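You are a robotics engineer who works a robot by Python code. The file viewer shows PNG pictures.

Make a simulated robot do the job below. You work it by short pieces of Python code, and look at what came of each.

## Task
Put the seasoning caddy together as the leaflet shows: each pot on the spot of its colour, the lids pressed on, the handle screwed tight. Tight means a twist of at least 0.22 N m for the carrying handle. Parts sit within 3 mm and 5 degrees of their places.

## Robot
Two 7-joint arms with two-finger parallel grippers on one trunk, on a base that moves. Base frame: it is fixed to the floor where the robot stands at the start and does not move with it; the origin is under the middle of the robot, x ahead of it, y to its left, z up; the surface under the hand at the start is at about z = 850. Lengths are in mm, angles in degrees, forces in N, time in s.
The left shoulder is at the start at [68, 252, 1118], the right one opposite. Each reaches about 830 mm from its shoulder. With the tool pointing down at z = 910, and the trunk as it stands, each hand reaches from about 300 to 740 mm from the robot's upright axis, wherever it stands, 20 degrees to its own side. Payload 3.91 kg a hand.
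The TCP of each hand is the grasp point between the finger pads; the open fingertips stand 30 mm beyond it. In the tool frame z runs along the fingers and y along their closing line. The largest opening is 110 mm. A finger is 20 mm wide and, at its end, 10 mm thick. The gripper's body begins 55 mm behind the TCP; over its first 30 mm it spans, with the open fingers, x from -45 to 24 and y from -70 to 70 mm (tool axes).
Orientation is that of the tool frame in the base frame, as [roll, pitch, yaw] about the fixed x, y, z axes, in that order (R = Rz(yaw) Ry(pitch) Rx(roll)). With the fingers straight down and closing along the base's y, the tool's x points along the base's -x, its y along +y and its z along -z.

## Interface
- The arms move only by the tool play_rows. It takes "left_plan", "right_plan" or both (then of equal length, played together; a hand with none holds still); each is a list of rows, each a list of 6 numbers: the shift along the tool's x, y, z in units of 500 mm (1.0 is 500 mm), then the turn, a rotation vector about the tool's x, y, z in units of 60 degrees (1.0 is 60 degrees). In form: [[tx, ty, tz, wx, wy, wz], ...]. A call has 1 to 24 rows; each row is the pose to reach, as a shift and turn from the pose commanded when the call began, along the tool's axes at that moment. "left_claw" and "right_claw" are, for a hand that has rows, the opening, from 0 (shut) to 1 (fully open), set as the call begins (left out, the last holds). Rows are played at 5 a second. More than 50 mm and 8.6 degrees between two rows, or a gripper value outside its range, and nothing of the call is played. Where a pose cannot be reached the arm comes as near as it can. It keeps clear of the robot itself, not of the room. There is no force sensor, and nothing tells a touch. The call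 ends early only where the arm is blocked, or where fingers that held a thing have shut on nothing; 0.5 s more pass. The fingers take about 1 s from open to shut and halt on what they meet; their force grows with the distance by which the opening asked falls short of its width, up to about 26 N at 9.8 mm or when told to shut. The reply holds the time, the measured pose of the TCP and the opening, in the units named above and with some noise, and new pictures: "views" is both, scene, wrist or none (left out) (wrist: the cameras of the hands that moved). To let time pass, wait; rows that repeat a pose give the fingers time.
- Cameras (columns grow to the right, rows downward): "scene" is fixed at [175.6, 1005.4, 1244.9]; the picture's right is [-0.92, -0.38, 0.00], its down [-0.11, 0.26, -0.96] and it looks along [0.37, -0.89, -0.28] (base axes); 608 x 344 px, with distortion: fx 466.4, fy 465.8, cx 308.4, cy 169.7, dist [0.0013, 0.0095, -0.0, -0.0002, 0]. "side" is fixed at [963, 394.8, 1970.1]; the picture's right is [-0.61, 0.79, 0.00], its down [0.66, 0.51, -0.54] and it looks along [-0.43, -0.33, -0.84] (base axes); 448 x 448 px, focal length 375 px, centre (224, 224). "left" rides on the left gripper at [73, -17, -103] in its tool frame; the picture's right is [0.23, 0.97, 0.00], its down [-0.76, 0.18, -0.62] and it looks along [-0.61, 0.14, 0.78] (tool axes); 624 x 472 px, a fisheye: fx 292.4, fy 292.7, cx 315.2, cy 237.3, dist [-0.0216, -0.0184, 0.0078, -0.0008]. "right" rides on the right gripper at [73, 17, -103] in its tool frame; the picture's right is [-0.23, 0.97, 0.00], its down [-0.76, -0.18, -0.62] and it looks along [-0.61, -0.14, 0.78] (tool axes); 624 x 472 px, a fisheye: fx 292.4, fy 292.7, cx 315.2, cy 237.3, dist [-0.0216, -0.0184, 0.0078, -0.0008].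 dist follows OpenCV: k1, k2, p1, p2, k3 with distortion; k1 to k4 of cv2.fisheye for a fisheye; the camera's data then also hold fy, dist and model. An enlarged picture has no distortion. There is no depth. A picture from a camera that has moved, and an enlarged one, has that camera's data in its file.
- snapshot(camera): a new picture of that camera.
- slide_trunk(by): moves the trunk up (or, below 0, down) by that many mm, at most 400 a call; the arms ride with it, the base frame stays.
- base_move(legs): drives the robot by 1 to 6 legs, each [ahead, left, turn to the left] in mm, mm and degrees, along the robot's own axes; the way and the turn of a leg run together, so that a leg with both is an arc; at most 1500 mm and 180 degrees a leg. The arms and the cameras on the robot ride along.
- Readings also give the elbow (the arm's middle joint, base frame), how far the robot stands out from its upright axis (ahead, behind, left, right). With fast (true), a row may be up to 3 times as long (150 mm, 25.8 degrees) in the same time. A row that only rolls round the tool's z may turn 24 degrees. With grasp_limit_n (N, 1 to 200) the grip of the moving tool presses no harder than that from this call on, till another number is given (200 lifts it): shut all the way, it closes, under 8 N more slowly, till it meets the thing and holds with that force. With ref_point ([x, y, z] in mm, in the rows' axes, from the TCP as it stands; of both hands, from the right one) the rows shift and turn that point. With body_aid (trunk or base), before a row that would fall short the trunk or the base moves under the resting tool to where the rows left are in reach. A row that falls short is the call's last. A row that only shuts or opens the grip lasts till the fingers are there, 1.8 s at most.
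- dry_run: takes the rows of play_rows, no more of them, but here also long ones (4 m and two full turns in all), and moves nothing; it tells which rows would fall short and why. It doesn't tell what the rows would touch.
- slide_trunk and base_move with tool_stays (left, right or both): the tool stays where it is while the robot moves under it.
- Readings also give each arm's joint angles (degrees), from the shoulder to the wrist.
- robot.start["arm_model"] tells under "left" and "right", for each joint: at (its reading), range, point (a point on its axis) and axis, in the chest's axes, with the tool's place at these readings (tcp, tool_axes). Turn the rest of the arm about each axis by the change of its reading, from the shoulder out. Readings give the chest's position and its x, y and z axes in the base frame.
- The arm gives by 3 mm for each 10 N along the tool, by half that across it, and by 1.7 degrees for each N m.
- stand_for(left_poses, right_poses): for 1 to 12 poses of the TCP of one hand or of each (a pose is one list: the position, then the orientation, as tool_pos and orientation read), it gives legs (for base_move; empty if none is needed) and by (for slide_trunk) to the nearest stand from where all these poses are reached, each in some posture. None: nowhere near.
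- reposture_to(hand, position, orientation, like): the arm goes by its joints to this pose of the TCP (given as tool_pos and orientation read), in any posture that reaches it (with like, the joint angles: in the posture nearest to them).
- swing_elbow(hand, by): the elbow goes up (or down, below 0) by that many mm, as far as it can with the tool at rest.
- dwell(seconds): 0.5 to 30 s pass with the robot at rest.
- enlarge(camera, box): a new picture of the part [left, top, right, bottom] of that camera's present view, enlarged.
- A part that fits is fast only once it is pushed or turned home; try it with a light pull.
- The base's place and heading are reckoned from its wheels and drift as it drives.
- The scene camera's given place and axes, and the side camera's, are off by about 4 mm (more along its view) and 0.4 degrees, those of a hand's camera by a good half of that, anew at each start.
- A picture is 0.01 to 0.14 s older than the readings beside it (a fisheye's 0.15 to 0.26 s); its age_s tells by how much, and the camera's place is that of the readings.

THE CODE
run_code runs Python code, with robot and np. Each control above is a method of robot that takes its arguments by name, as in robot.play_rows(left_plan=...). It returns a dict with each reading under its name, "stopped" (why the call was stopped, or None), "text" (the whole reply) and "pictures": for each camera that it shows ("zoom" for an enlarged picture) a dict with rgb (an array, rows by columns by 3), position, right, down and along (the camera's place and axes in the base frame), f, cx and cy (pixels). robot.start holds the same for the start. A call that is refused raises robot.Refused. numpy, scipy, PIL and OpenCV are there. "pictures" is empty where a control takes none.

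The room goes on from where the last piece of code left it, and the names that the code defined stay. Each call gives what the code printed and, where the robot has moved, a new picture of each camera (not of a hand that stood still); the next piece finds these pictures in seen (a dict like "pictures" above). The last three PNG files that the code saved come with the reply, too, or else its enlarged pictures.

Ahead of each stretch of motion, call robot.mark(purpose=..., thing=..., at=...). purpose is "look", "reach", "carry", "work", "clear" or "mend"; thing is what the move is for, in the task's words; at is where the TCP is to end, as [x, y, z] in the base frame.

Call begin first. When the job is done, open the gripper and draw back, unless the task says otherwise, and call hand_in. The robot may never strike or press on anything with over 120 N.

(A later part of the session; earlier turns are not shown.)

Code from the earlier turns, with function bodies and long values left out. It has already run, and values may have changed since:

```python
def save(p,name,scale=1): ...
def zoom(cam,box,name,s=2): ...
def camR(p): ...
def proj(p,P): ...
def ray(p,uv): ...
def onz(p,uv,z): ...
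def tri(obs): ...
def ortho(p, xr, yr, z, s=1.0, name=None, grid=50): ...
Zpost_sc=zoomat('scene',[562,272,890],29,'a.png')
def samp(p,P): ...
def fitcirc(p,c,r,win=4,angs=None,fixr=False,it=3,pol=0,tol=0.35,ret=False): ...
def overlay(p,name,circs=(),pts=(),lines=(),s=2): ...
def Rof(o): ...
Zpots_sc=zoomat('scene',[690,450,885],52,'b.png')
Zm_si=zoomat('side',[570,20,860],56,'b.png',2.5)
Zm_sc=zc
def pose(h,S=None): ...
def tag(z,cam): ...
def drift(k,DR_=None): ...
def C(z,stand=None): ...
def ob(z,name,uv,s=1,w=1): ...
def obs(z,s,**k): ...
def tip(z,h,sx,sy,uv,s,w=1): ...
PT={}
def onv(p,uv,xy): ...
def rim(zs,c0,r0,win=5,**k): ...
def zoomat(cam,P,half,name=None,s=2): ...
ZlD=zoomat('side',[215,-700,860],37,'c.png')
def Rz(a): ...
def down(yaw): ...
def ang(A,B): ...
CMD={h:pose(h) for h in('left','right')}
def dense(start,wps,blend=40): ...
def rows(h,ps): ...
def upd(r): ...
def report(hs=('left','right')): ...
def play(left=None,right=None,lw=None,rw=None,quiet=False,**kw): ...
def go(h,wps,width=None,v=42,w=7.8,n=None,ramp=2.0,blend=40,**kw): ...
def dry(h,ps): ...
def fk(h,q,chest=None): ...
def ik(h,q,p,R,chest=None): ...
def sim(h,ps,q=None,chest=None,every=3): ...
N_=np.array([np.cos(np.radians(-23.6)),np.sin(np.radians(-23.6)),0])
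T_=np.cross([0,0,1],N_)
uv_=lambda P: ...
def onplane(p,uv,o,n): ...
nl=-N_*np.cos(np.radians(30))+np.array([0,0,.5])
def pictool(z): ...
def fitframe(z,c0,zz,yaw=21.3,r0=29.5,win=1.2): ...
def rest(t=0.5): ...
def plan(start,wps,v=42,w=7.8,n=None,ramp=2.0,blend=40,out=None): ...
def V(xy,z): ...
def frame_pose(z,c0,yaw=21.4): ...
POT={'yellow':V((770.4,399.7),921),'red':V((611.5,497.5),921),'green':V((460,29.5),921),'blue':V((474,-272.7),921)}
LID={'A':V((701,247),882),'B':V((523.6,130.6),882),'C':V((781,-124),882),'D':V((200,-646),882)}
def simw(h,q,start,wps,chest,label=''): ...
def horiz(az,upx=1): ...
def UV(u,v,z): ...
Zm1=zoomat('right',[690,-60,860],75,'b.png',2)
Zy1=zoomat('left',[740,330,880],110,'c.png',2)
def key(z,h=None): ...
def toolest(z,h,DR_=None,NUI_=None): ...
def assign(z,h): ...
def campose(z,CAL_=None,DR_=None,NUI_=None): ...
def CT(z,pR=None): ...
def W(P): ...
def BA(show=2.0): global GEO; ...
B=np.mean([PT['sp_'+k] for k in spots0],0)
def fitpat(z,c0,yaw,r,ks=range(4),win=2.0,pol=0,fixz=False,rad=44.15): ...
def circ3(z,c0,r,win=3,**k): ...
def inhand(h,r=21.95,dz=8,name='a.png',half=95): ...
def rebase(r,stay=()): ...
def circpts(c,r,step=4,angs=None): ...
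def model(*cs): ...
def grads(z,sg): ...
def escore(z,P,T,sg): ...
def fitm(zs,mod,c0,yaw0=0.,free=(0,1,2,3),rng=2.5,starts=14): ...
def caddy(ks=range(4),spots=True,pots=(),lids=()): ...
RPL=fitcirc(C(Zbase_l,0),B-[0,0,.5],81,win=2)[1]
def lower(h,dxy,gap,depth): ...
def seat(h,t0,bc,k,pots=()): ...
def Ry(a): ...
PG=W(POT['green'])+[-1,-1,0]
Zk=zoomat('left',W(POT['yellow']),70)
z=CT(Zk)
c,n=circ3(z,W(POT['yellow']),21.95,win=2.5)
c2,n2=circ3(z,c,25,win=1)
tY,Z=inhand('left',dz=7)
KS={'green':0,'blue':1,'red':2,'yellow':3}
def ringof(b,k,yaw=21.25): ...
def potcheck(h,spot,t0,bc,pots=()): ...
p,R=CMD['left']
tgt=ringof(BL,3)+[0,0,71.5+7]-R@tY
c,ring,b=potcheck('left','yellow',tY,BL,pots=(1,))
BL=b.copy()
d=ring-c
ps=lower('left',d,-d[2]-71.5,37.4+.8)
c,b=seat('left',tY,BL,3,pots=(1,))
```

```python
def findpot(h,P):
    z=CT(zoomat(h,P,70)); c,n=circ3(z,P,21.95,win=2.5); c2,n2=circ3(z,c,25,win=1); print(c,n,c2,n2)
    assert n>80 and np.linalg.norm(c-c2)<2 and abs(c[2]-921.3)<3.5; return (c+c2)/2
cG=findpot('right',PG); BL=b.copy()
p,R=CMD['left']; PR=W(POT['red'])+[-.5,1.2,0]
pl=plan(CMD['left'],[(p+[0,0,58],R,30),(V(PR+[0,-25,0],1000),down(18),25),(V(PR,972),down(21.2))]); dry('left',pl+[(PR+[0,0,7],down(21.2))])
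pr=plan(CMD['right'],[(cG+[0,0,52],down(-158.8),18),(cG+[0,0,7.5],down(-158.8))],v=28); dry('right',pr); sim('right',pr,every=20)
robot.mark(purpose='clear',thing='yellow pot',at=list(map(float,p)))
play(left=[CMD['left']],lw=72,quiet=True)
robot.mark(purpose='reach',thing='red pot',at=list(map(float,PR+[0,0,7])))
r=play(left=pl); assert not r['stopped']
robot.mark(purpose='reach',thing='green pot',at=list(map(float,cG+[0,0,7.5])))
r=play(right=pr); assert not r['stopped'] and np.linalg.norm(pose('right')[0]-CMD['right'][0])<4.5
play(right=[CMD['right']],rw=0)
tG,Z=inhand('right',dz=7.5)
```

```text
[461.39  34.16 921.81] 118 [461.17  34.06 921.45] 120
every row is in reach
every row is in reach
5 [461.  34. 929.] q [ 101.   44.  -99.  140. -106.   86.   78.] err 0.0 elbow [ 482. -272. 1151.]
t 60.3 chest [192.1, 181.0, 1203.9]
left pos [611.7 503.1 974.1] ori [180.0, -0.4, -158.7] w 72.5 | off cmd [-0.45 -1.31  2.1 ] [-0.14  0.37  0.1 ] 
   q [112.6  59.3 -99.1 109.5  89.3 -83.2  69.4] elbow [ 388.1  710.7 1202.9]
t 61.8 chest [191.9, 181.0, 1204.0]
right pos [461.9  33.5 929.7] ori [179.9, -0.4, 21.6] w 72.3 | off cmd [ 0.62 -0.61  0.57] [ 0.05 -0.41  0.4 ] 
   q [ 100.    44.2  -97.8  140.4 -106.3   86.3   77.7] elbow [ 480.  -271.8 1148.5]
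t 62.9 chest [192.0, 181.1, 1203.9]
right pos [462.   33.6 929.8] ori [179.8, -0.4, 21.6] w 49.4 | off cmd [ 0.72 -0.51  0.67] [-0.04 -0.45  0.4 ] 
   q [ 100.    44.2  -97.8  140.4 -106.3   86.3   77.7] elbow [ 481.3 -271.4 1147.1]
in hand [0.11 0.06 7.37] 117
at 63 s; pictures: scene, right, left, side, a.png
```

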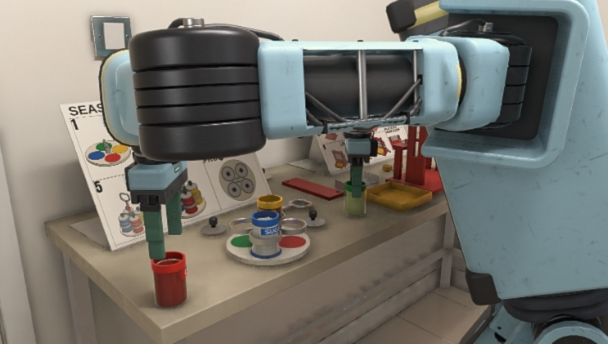

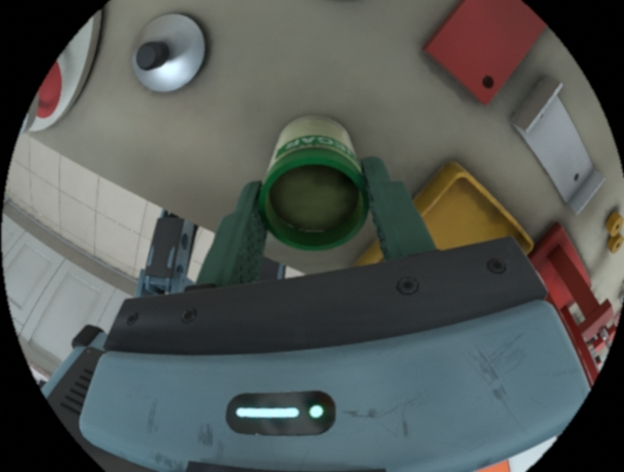

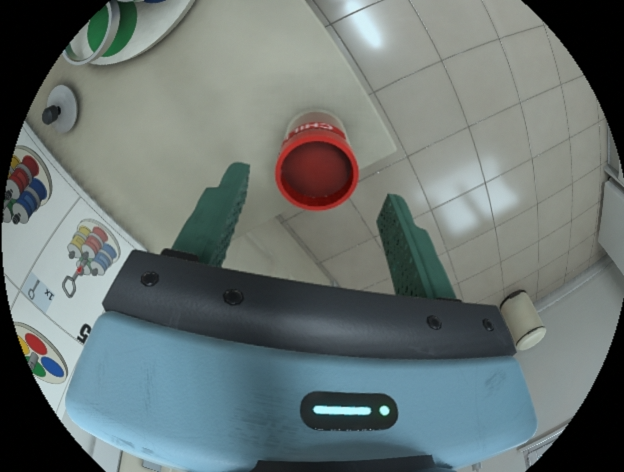

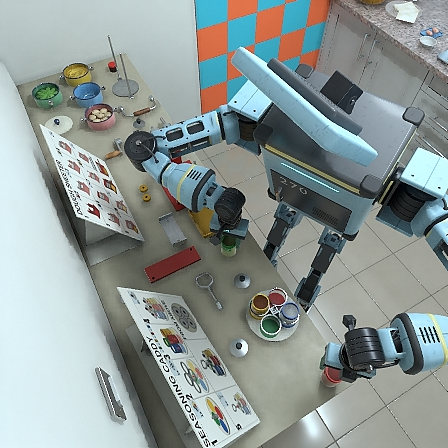

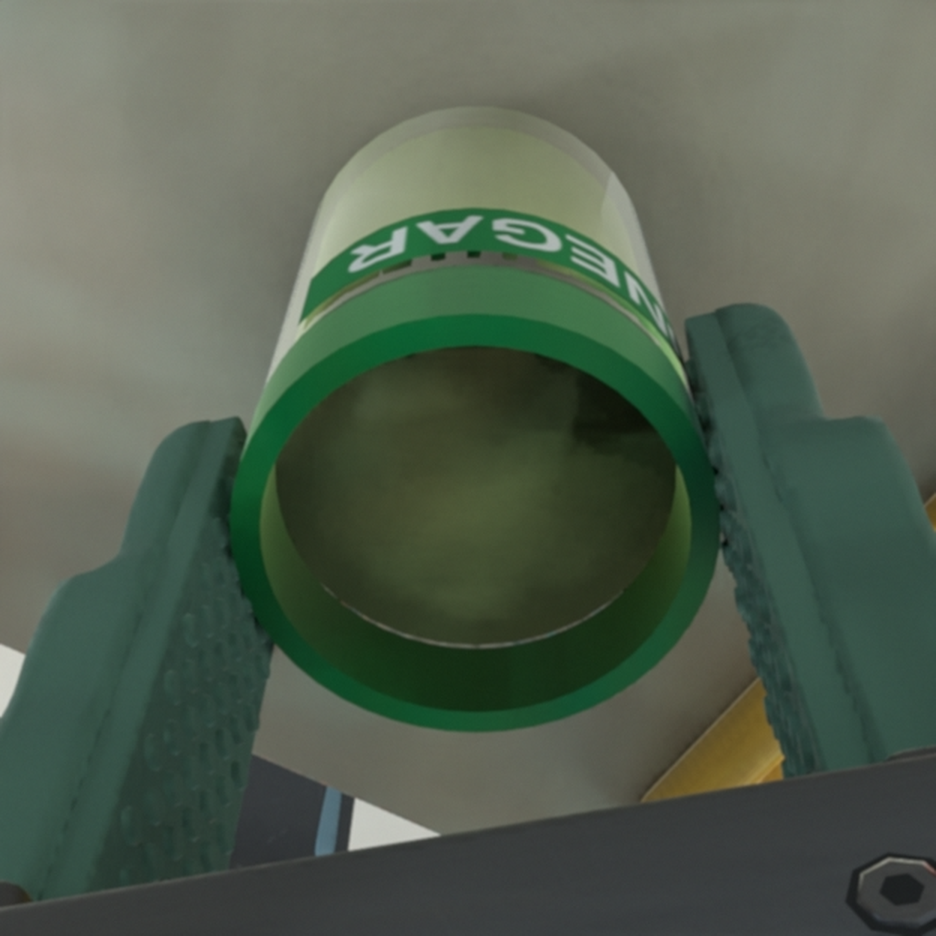

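```python
p,R=CMD['right']; BR=np.array([559.4,276.8,862.3]); tgt=ringof(BR,0)+[0,0,71.5+7]-R@tG
ps=plan(CMD['right'],[(p+[8,10,100],R,60),(V(tgt,1036),R,14),(tgt,R)],v=30,ramp=3.5); dry('right',ps+[(tgt-[0,0,45],R)])
print([x[0].round().tolist() for x in ps])
robot.mark(purpose='carry',thing='green pot to the green spot',at=list(map(float,tgt-[0,0,44])))
play(right=ps); rest()
c,ring,b=potcheck('right','green',tG,BR,pots=(1,3))
```

```text
every row is in reach
[[461.0, 34.0, 931.0], [462.0, 35.0, 943.0], [464.0, 38.0, 966.0], [468.0, 43.0, 994.0], [476.0, 58.0, 1017.0], [489.0, 81.0, 1029.0], [502.0, 107.0, 1031.0], [516.0, 133.0, 1032.0], [530.0, 159.0, 1032.0], [543.0, 184.0, 1033.0], [557.0, 210.0, 1034.0], [570.0, 236.0, 1034.0], [584.0, 262.0, 1035.0], [598.0, 287.0, 1034.0], [600.0, 293.0, 1011.0], [600.0, 293.0, 994.0], [600.0, 293.0, 987.0], [600.0, 293.0, 986.0]]
t 66.8 chest [192.1, 180.3, 1203.2]
right pos [601.  292.8 985.4] ori [179.9, -0.4, 21.6] w 49.4 | off cmd [ 0.58 -0.02 -0.17] [ 0.05 -0.41  0.4 ] 
   q [108.6  -3.2 -91.8  80.7 -91.6  88.   64.5] elbow [ 545.5  -11.9 1185.4]
rim [600.57 292.78 978.15] 117 in hand [0.12 0.09 7.41]
base [559.37 276.78 864.46] 21.17 [1.296, 1.295, 1.295, 1.295]
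frame-base [ 0.06  0.42 37.4 ] 20.7 [1.242, 1.242, 1.242, 1.242]
ring [600.72 292.81 901.86] rim-ring [-0.15 -0.03 76.3 ]
scene base [560.75 277.65 862.98] 20.55
at 67 s; pictures: scene, right, side, a.png, b.png
```

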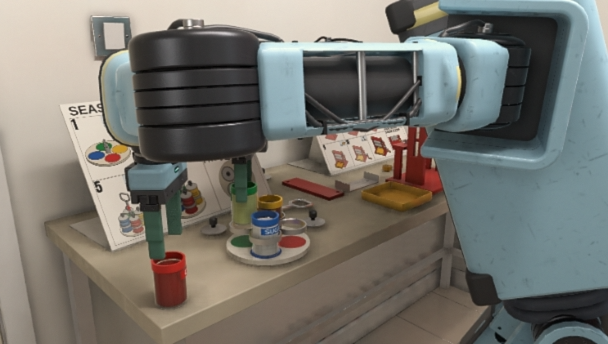

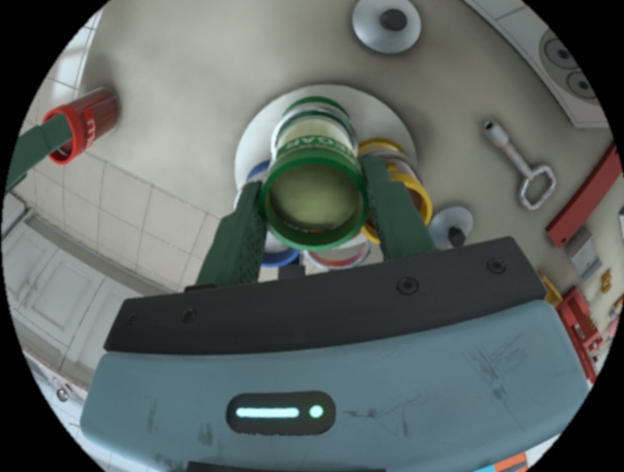

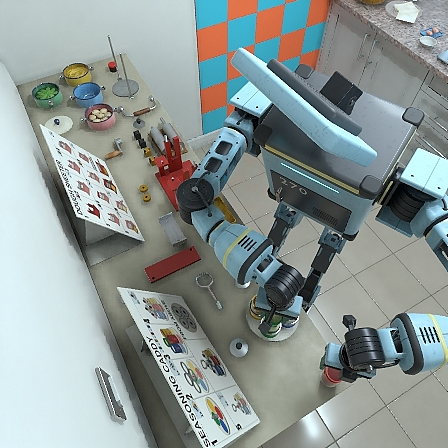

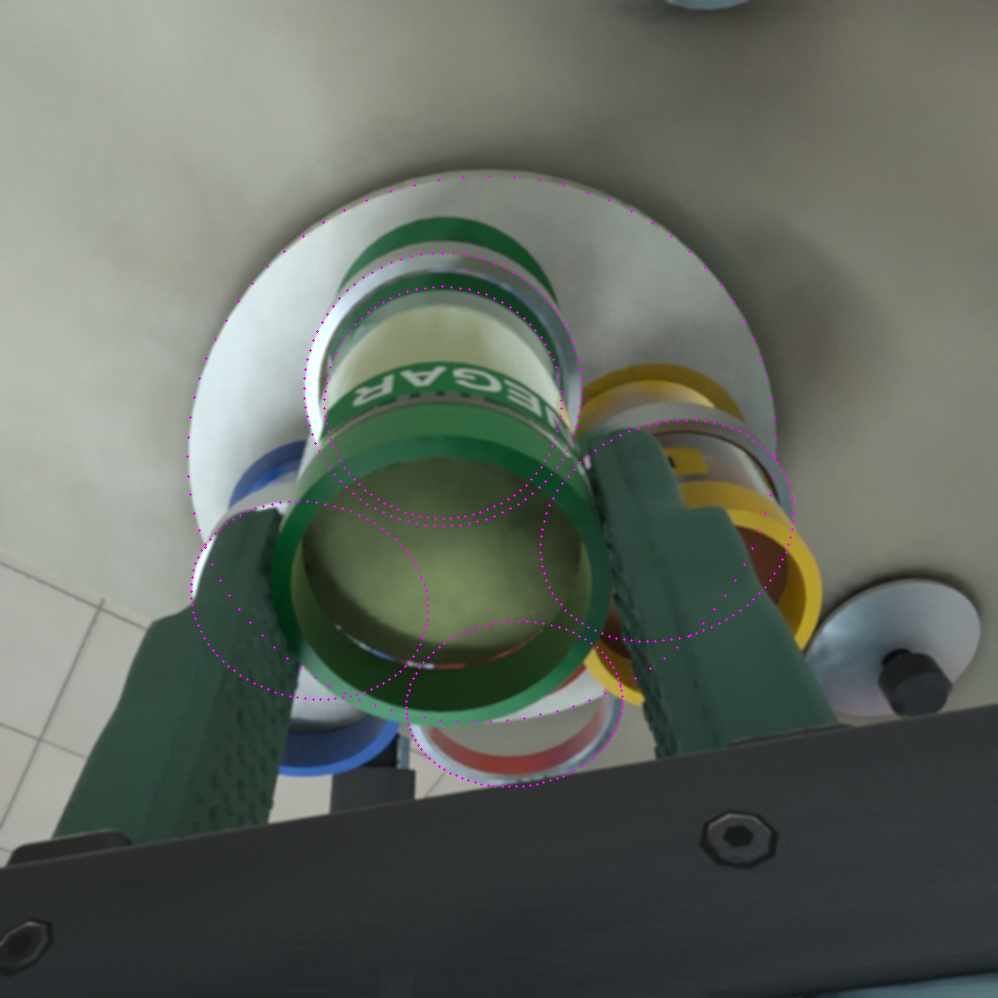

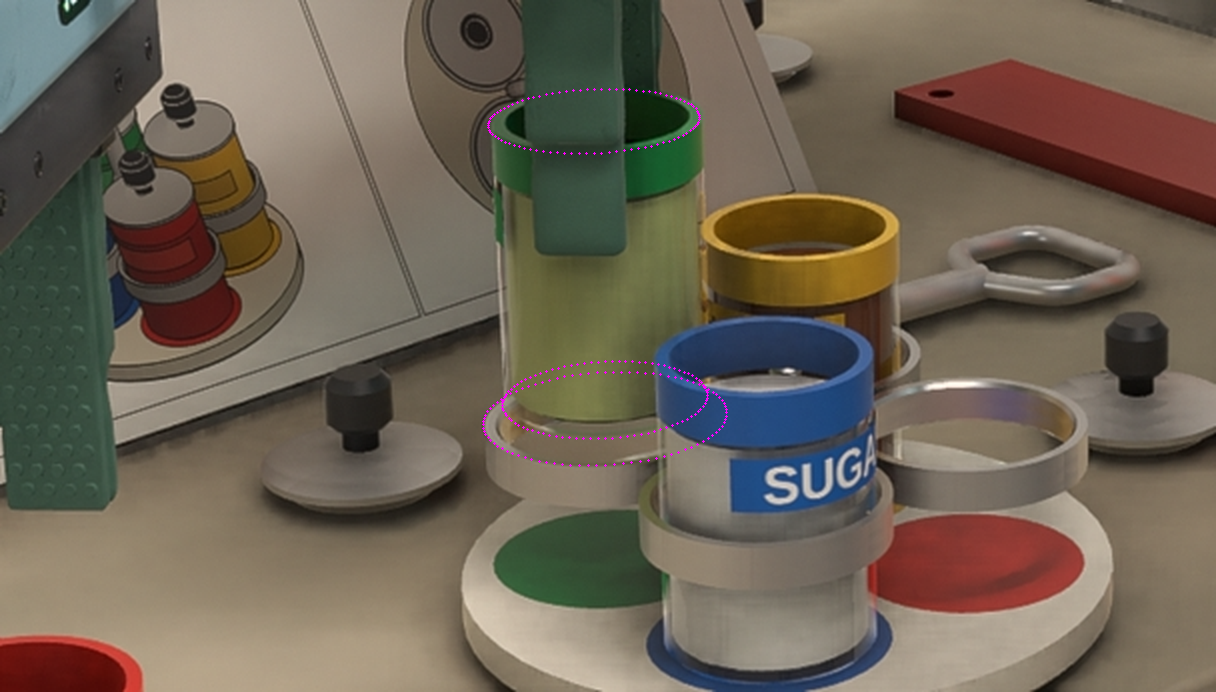

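```python
d=ring-c; ps=lower('right',d,-d[2]-71.5,37.4+1.0)
play(right=ps); rest()
c,b=seat('right',tG,b,0,pots=(1,3))
lidmod=model(circpts([0,0,-26.9],26.5,3),circpts([0,0,0],6.6,12))
for nm,zl,P in(('B',[Zpost_sc,Zm_si],PT.get('knobB',LID['B'])),('A',[Zpots_sc,Zy1],PT['knobA']),('C',[Zm_sc,Zm1],LID['C']),('D',[ZlD],LID['D'])):
    q=fitm([C(z_,0) for z_ in zl],lidmod,V(P,881.8),free=(0,1),rng=9 if nm=='C' else 1.5,starts=30 if nm=='C' else 5); print(nm,q,uv_(q[0])); LID[nm]=q[0]
overlay(C(Zm1,0),'c.png',circs=[(LID['C']-[0,0,26.9],26.5),(LID['C'],6.6)],lines=[(UV(855,0,850),UV(855,300,850))],s=1.3)
print(uv_(onz(C(Zm_sc,0),np.array((340,178))/2,850)))
```

```text
t 68.8 chest [192.0, 180.2, 1203.2]
right pos [601.5 293.2 942.7] ori [179.9, -0.4, 21.6] w 49.4 | off cmd [0.92 0.36 0.33] [ 0.05 -0.41  0.4 ] 
   q [104.9  -3.4 -94.8  79.6 -94.7  84.7  64. ] elbow [ 544.6  -11.9 1165.5]
rim [600.78 292.82 935.  ] 117 in hand [0.18 0.09 7.37]
base [558.88 277.89 863.46] 21.07 [1.002, 1.002, 1.002, 1.002] rim - spot [ 0.7  -0.94 71.55]
scene (array([560.83, 277.46, 862.98]), 20.53, [1.862, 1.862, 1.862, 1.862])
B (array([522.83, 131.38, 881.8 ]), 0.0, [3.969, 3.969, 3.969, 3.969]) [426.51 329.71]
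A (array([700.52, 246.69, 881.8 ]), 0.0, [4.261, 4.261, 4.261, 4.261]) [543.17 506.51]
C (array([ 781.79, -124.49,  881.8 ]), 0.0, [2.324, 2.323, 2.323, 2.323]) [766.25 198.91]
D (array([ 200.13, -647.39,  881.8 ]), 0.0, [2.142, 2.142, 2.142, 2.142]) [ 442.57 -513.12]
[844.91  79.81]
at 69 s; pictures: scene, right, side, a.png, b.png, c.png
```

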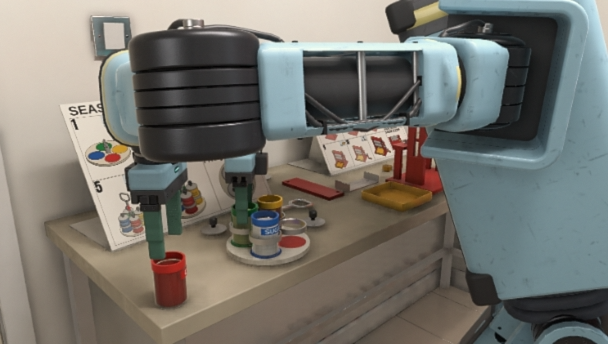

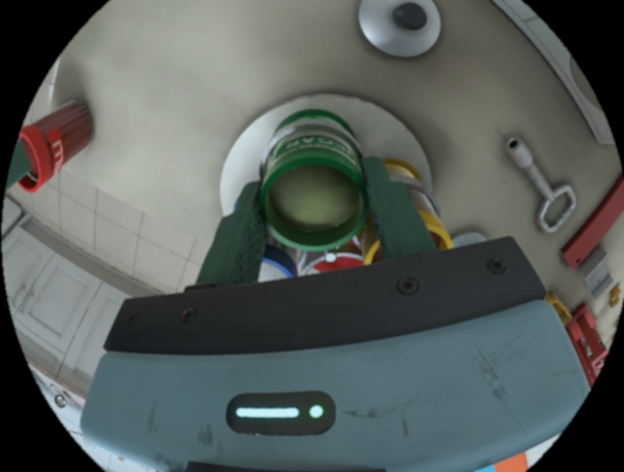

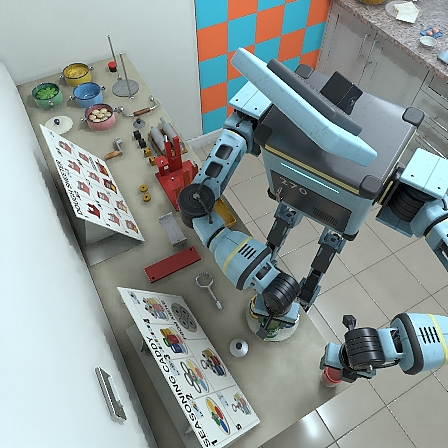

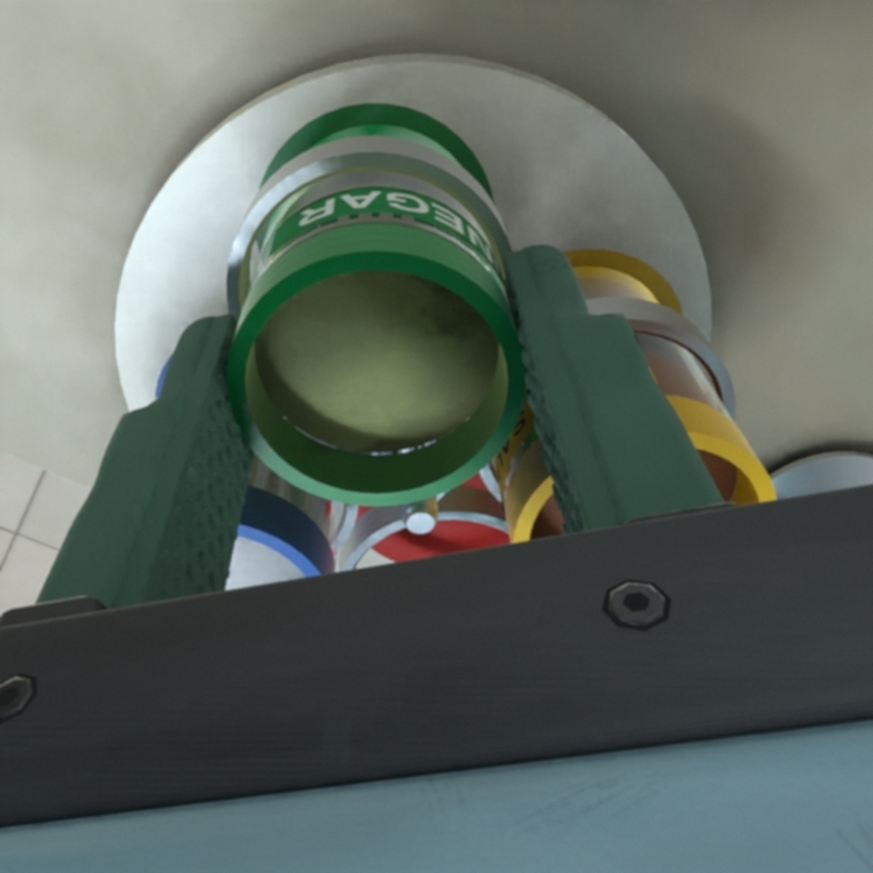

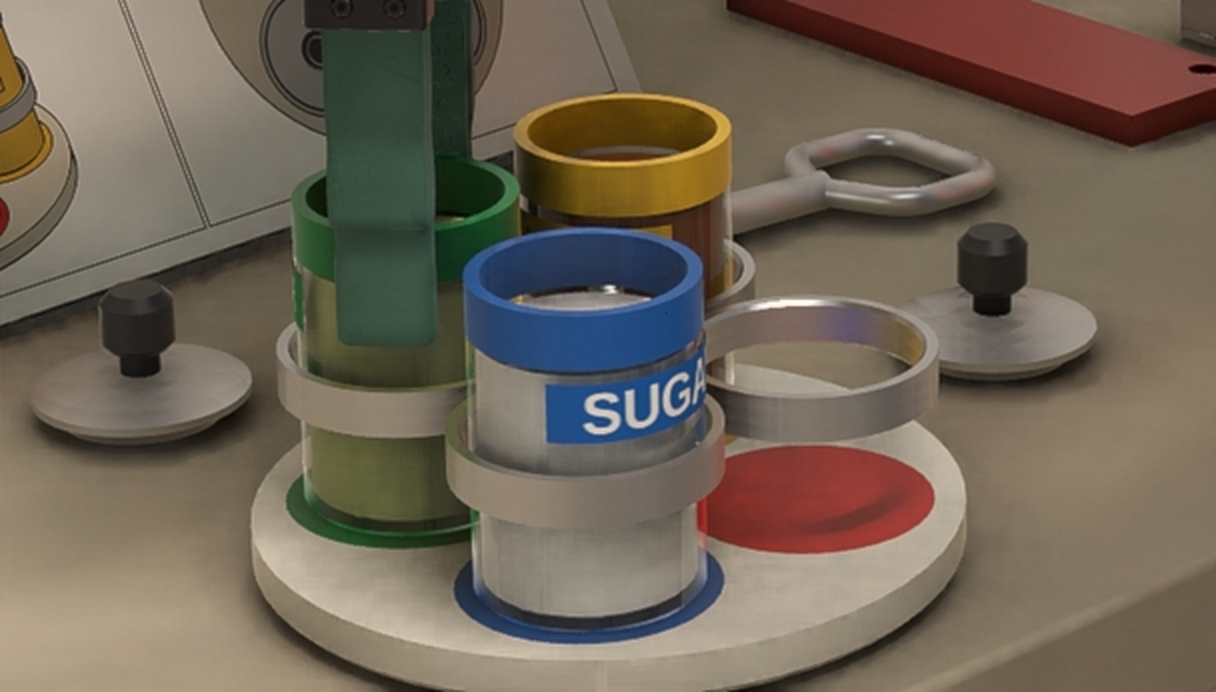

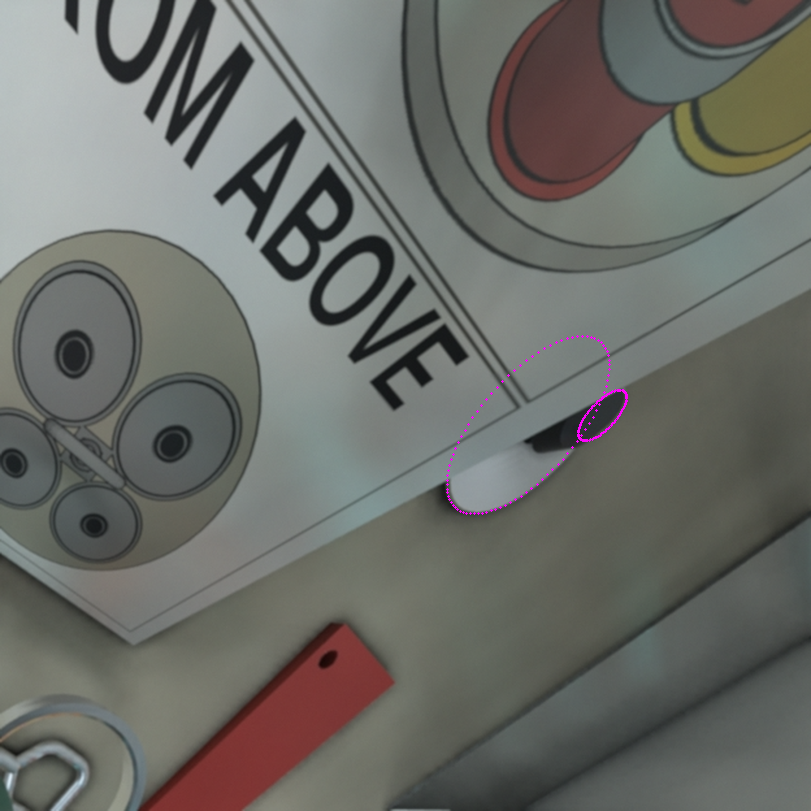

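```python
Zw1=tag(robot.enlarge(camera='scene',box=[62,8,164,66])['pictures']['zoom'],'scene'); Zw2=tag(robot.enlarge(camera='side',box=[74,356,148,430])['pictures']['zoom'],'side')
save(Zw1,'a.png',1.5); save(Zw2,'b.png',1.5)
print(uv_(onplane(C(Zm1,0),np.array((1240,450))/2,PT['lf_in'],nl)),uv_(onplane(C(Zm1,0),np.array((205,991))/2,PT['lf_in'],nl)))
```

```text
[703.8  287.96] [620.99 282.66]
at 69 s; pictures: a.png, b.png
```

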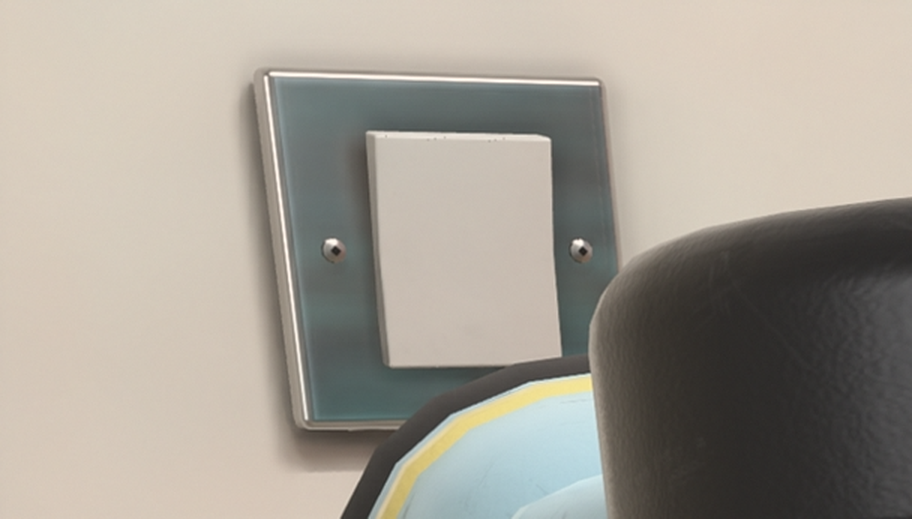

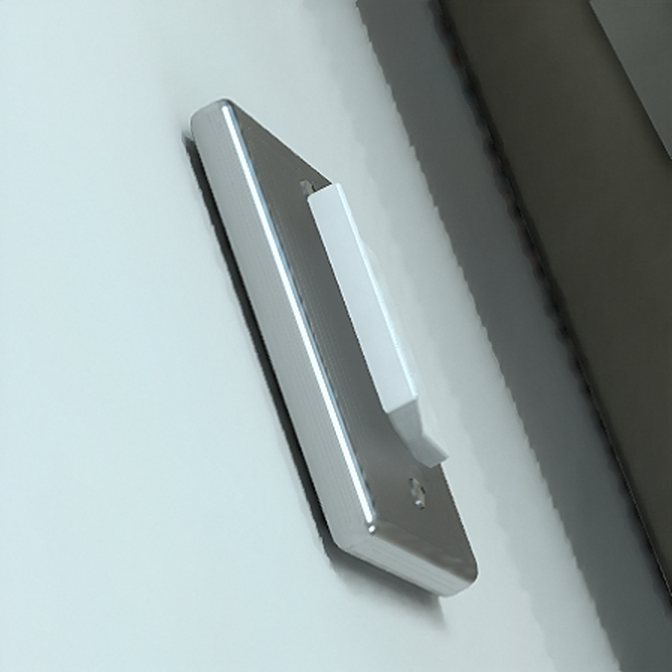

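```python
X,e=tri([(C(Zw1,0),np.array((334,250))/1.5),(C(Zw2,0),np.array((419,493))/1.5)]); print('switch',X,uv_(X),e); assert uv_(X)[0]>852
BR=np.array([559.3,277.0,863.3]); cR=findpot('left',PR)
p,R=CMD['right']; PC=W(LID['C'])+[-1,-.5,0]; RC=down(-260)
pr=plan(CMD['right'],[(p+[0,0,55],R,30),(PC-N_*130-T_*22+[0,0,100],down(-238),70),(PC+[0,0,52],RC)]); sim('right',pr+[(PC+[0,0,9],RC)],every=4)
r=robot.dry_run(right_plan=rows('right',pr+[(PC+[0,0,9],RC)])); print(r['text']); assert 'every row' in r['text']
robot.mark(purpose='clear',thing='green pot',at=list(map(float,p)))
play(right=[CMD['right']],rw=62,quiet=True)
robot.mark(purpose='reach',thing='lid behind the leaflet',at=list(map(float,PC+[0,0,9])))
r=play(right=pr); assert not r['stopped']
robot.mark(purpose='reach',thing='red pot',at=list(map(float,cR+[0,0,7])))
r=go('left',[(cR+[0,0,7],down(21.2))],v=25); assert not r['stopped'] and np.linalg.norm(pose('left')[0]-CMD['left'][0])<4.5
play(left=[CMD['left']],lw=0)
tR,Z=inhand('left',dz=7.5)
```

```text
switch [1002.35  197.34 1242.98] [839.52 582.13] [0.5 0.5]
Traceback (most recent call last):
  File "code49", line 2, in <module>
    X,e=tri([(C(Zw1,0),np.array((334,250))/1.5),(C(Zw2,0),np.array((419,493))/1.5)]); print('switch',X,uv_(X),e); assert uv_(X)[0]>852
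                                                                                                                         ^^^^^^^^^^^^^
AssertionError
at 69 s; pictures: none, as the robot has not moved
```

```python
BR=np.array([559.3,277.0,863.3]); cR=findpot('left',PR)
p,R=CMD['right']; PC=W(LID['C'])+[-1,-.5,0]; RC=down(-251)
pr=plan(CMD['right'],[(p+[0,0,55],R,30),(PC-N_*140-T_*22+[0,0,100],down(-240),70),(PC-N_*15-T_*8+[0,0,52],RC)]); q=sim('right',pr+[(PC+[0,0,9],RC)],every=4)
pts=fk('right',q)[2]; print([uv_(x).round() for x in pts[3:6]]); print([(uv_(x[0]).round().tolist(),round(x[0][2])) for x in pr])
r=robot.dry_run(right_plan=rows('right',pr+[(PC+[0,0,9],RC)])); print(r['text']); assert 'every row' in r['text']
robot.mark(purpose='clear',thing='green pot',at=list(map(float,p)))
play(right=[CMD['right']],rw=62,quiet=True)
robot.mark(purpose='reach',thing='lid behind the leaflet',at=list(map(float,PC+[0,0,9])))
r=play(right=pr); assert not r['stopped']
robot.mark(purpose='reach',thing='red pot',at=list(map(float,cR+[0,0,7])))
r=go('left',[(cR+[0,0,7],down(21.2))],v=25); assert not r['stopped'] and np.linalg.norm(pose('left')[0]-CMD['left'][0])<4.5
play(left=[CMD['left']],lw=0)
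tR,Z=inhand('left',dz=7.5)
```

```text
[612.09 504.66 920.7 ] 120 [612.04 504.62 920.81] 118
3 [609. 223. 994.] q [109.   9. -91.  92. -91.  89.  79.] err 0.0 elbow [ 553.  -81. 1191.]
7 [626.  82. 989.] q [109.  32. -91. 106. -92.  88. 101.] err 0.0 elbow [ 524. -209. 1189.]
11 [649. -59. 980.] q [108.  51. -92. 107. -92.  87. 113.] err 0.0 elbow [ 460. -302. 1187.]
15 [ 763. -119.  935.] q [104.  42. -92.  73. -93.  83. 104.] err 0.0 elbow [ 492. -262. 1166.]
17 [ 783. -119.  891.] q [100.  37. -93.  63. -93.  78. 100.] err 0.0 elbow [ 505. -236. 1145.]
[array([558., -15.]), array([640.,  43.]), array([765., 205.])]
[([433.0, 509.0], 950), ([434.0, 507.0], 983), ([451.0, 479.0], 996), ([469.0, 448.0], 994), ([487.0, 417.0], 993), ([505.0, 387.0], 992), ([523.0, 356.0], 990), ([541.0, 325.0], 989), ([559.0, 295.0], 987), ([577.0, 264.0], 986), ([595.0, 233.0], 984), ([619.0, 206.0], 980), ([655.0, 190.0], 970), ([693.0, 190.0], 956), ([728.0, 194.0], 942), ([747.0, 196.0], 935), ([750.0, 197.0], 934)]
every row is in reach
t 73.8 chest [192.0, 180.2, 1202.8]
right pos [ 765.8 -121.4  934.7] ori [-179.7, 0.0, -71.1] w 62.1 | off cmd [-0.47 -1.14  0.9 ] [ 0.1  -0.28 -0.1 ] 
   q [103.6  41.8 -91.3  72.4 -93.   82.7 103.8] elbow [ 492.2 -264.8 1166. ]
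rows 5
t 75.0 chest [192.2, 180.3, 1202.8]
left pos [612.1 502.9 928.6] ori [-179.9, -0.4, -158.8] w 72.5 | off cmd [ 0.03 -1.74  0.85] [-0.24  0.34  0.  ] 
   q [ 107.9   58.5 -100.3  108.3   85.3  -78.9   69.5] elbow [ 389.2  708.3 1179.1]
t 76.1 chest [192.2, 180.3, 1202.8]
left pos [612.2 502.9 928.6] ori [-179.9, -0.4, -158.8] w 49.3 | off cmd [ 0.13 -1.74  0.85] [-0.24  0.34  0.  ] 
   q [ 107.9   58.6 -100.3  108.3   85.3  -78.9   69.5] elbow [ 389.2  708.3 1179.1]
in hand [0.57 0.12 7.45] 117
at 76 s; pictures: scene, right, left, side, a.png
```

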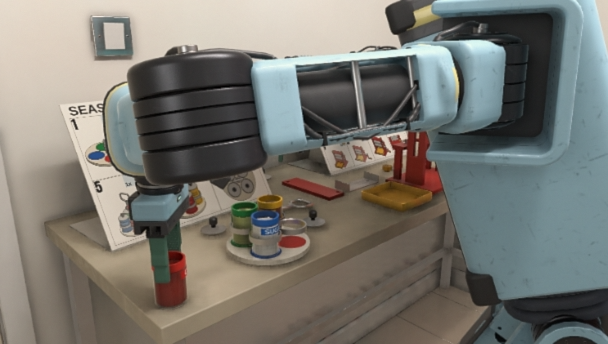

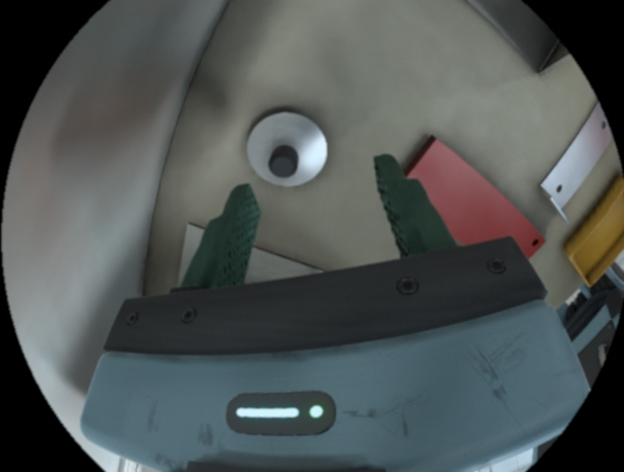

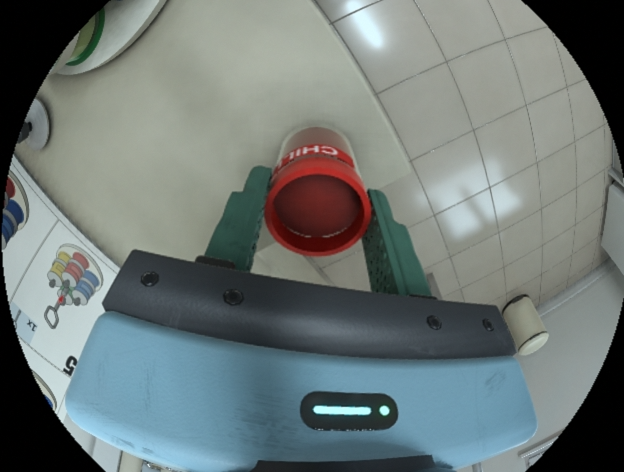

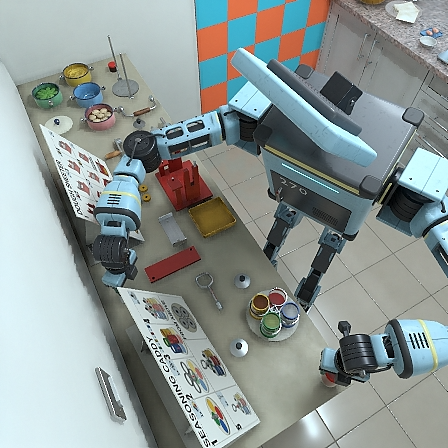

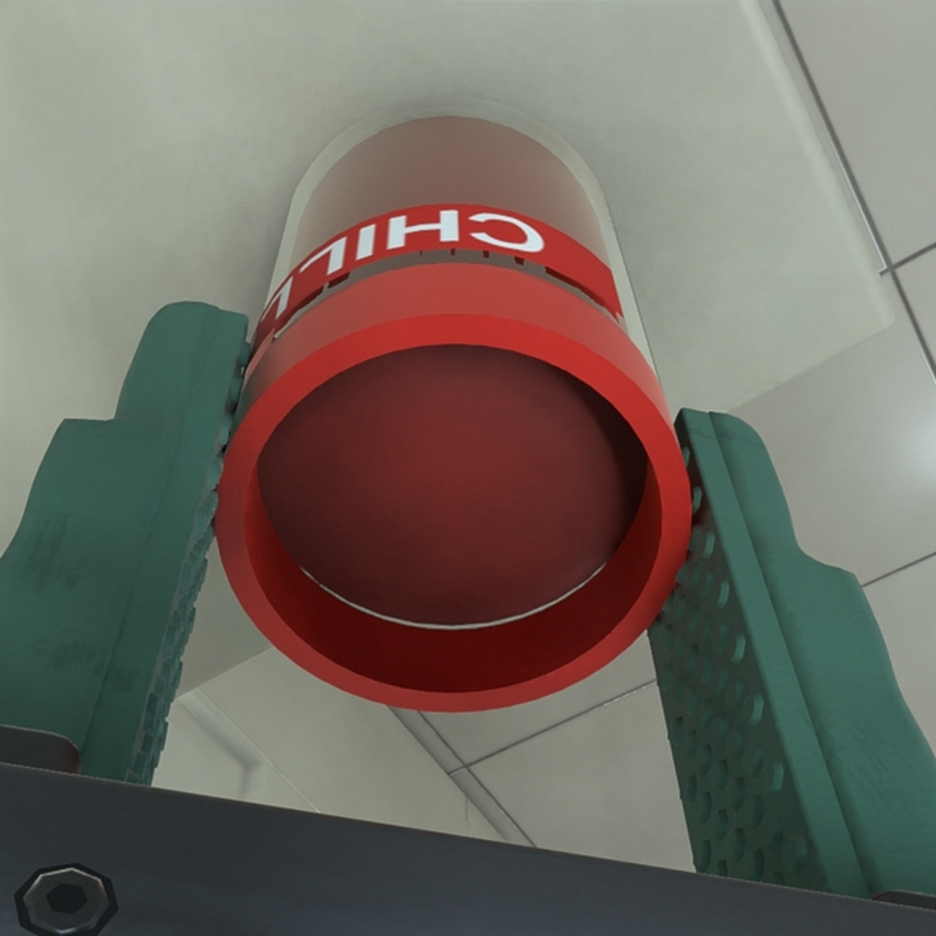

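```python
p,R=CMD['left']; BL=np.array([560.3,279.3,862.2]); tgt=ringof(BL,2,21.05)+[0,0,71.5+7]-R@tR
ps=plan(CMD['left'],[(p+[-4,-10,104],R,60),(V(tgt,1036),R,14),(tgt,R)],v=30,ramp=3.5)
r=robot.dry_run(left_plan=rows('left',ps+[(tgt-[0,0,45],R)])); print(r['text']); assert 'every row' in r['text']
robot.mark(purpose='carry',thing='red pot to the red spot',at=list(map(float,tgt-[0,0,44])))
play(left=ps); rest()
c,ring,b=potcheck('left','red',tR,BL,pots=(1,3))
```

```text
every row is in reach
t 80.0 chest [191.3, 180.2, 1202.9]
left pos [520.5 260.6 988.3] ori [-179.8, -0.2, -158.8] w 49.3 | off cmd [ 0.83 -2.94  2.75] [-0.26  0.11  0.  ] 
   q [114.1  26.9 -97.9 122.1  90.1 -82.7 114.2] elbow [ 506.   566.9 1215. ]
rim [519.12 263.46 978.07] 113 in hand [0.55 0.13 7.48]
base [559.98 280.3  861.65] 21.38 [1.144, 1.144, 1.144, 1.144]
frame-base [-0.39  0.05 37.4 ] 21.18 [0.984, 0.984, 0.983, 0.9]
ring [518.43 264.4  899.05] rim-ring [ 0.69 -0.94 79.02]
scene base [561.12 277.18 862.98] 21.26
at 80 s; pictures: scene, left, side, a.png, b.png
```

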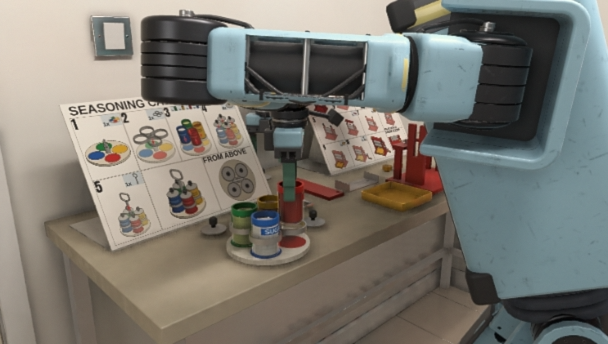

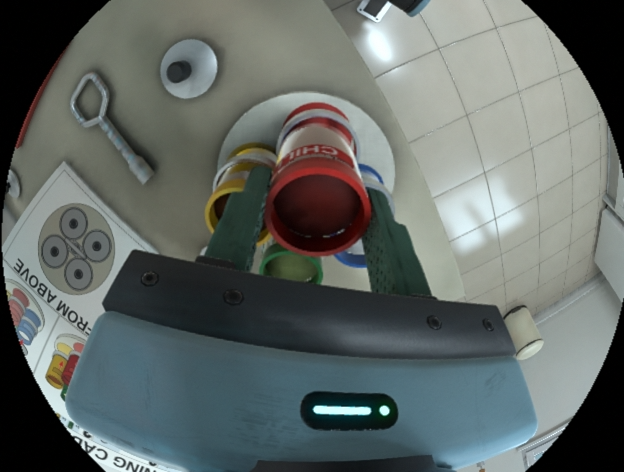

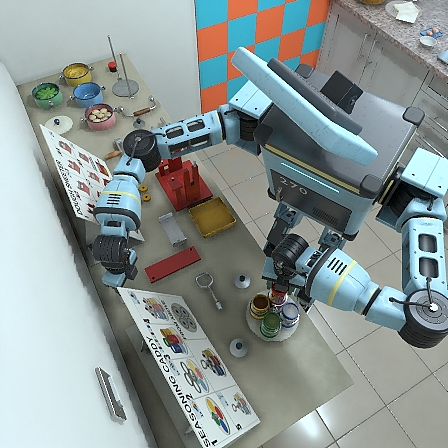

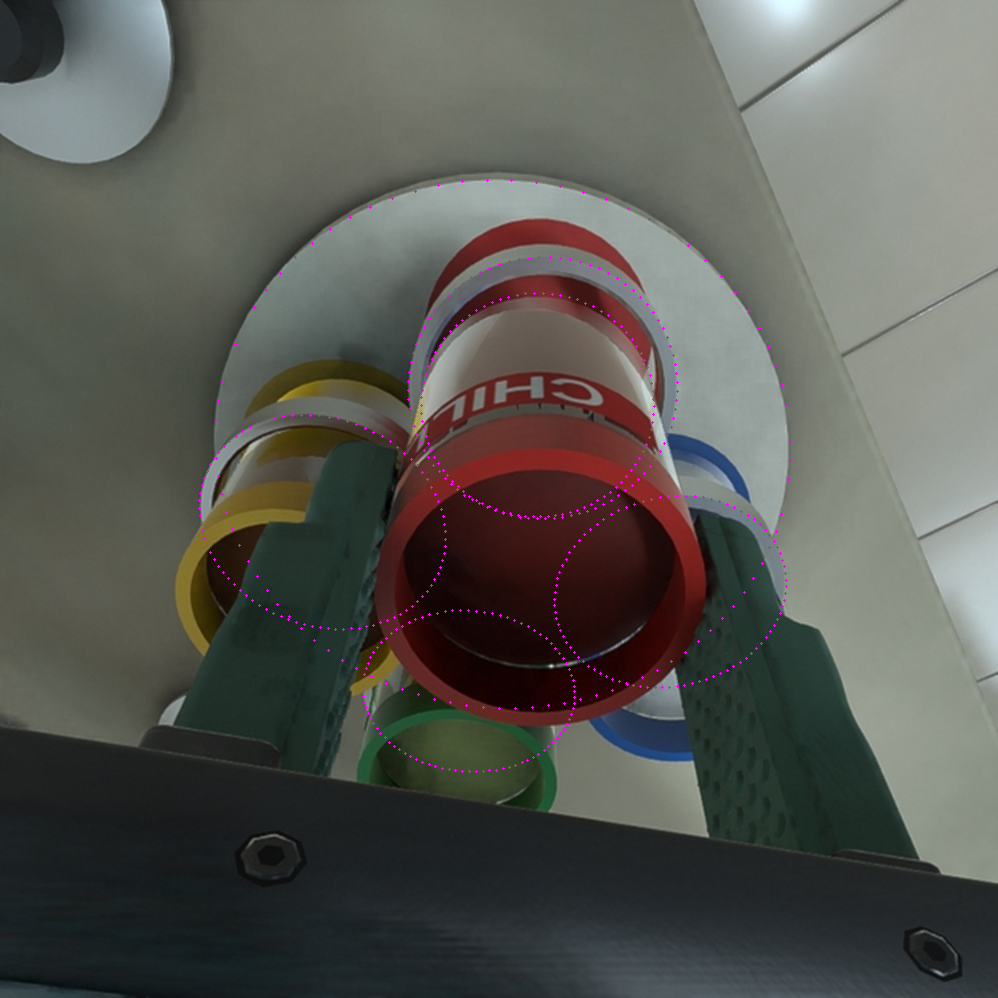

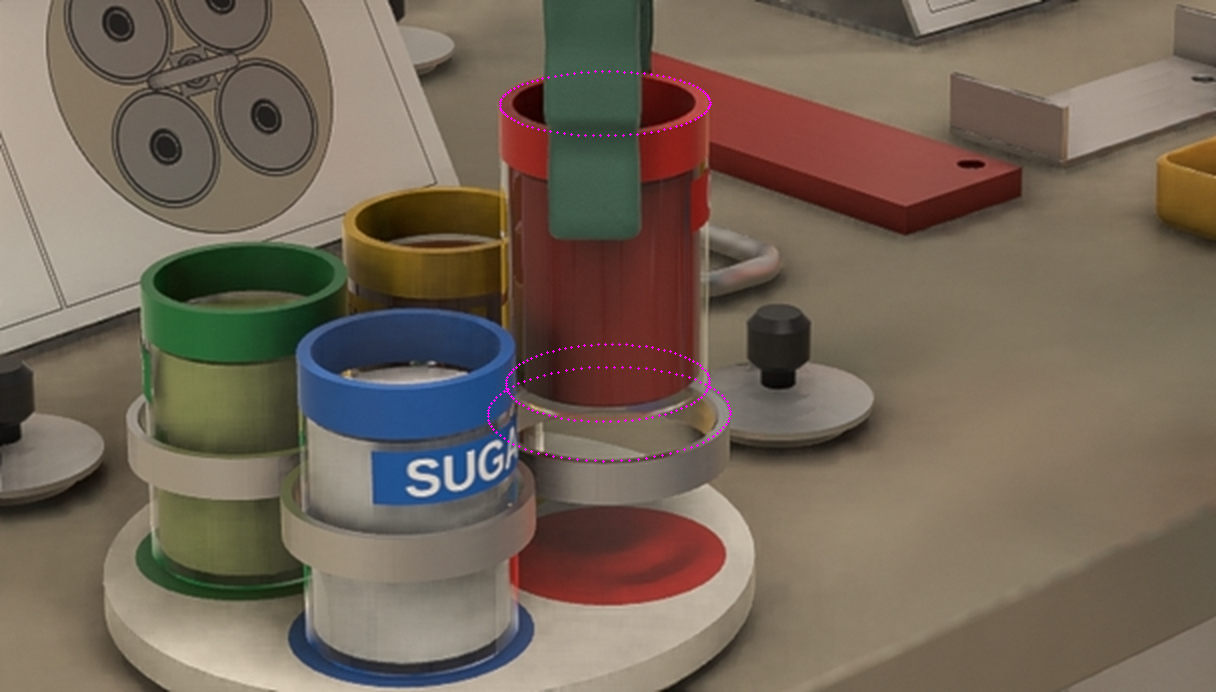

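```python
BL=b.copy(); d=ring-c+[.2,0,0]; ps=lower('left',d,-d[2]-71.5,37.4+.8)
play(left=ps); rest()
c,b=seat('left',tR,BL,2,pots=(1,3))
Zlid=zoomat('scene',W(LID['A'])-[0,0,15],29,None); z=C(Zlid); A_=W(LID['A'])
overlay(z,'c.png',circs=[(V(A_,850),21.5),(V(A_,855),26.5)],s=2)
```

```text
t 82.0 chest [191.1, 180.2, 1202.9]
left pos [519.4 263.9 942. ] ori [-179.9, -0.3, -158.8] w 49.3 | off cmd [ 0.22 -0.58  2.17] [-0.2   0.24  0.  ] 
   q [ 109.3   26.7 -101.5  121.3   83.6  -80.1  114.4] elbow [ 507.8  564.4 1187. ]
rim [518.64 264.42 932.33] 118 in hand [0.53 0.14 7.5 ]
base [560.66 278.89 860.87] 21.15 [0.959, 0.959, 0.958, 0.958] rim - spot [-0.84  1.46 71.45]
scene (array([561.03, 277.2 , 862.98]), 20.66, [1.569, 1.569, 1.569, 1.569])
at 82 s; pictures: scene, left, side, a.png, b.png, c.png
```

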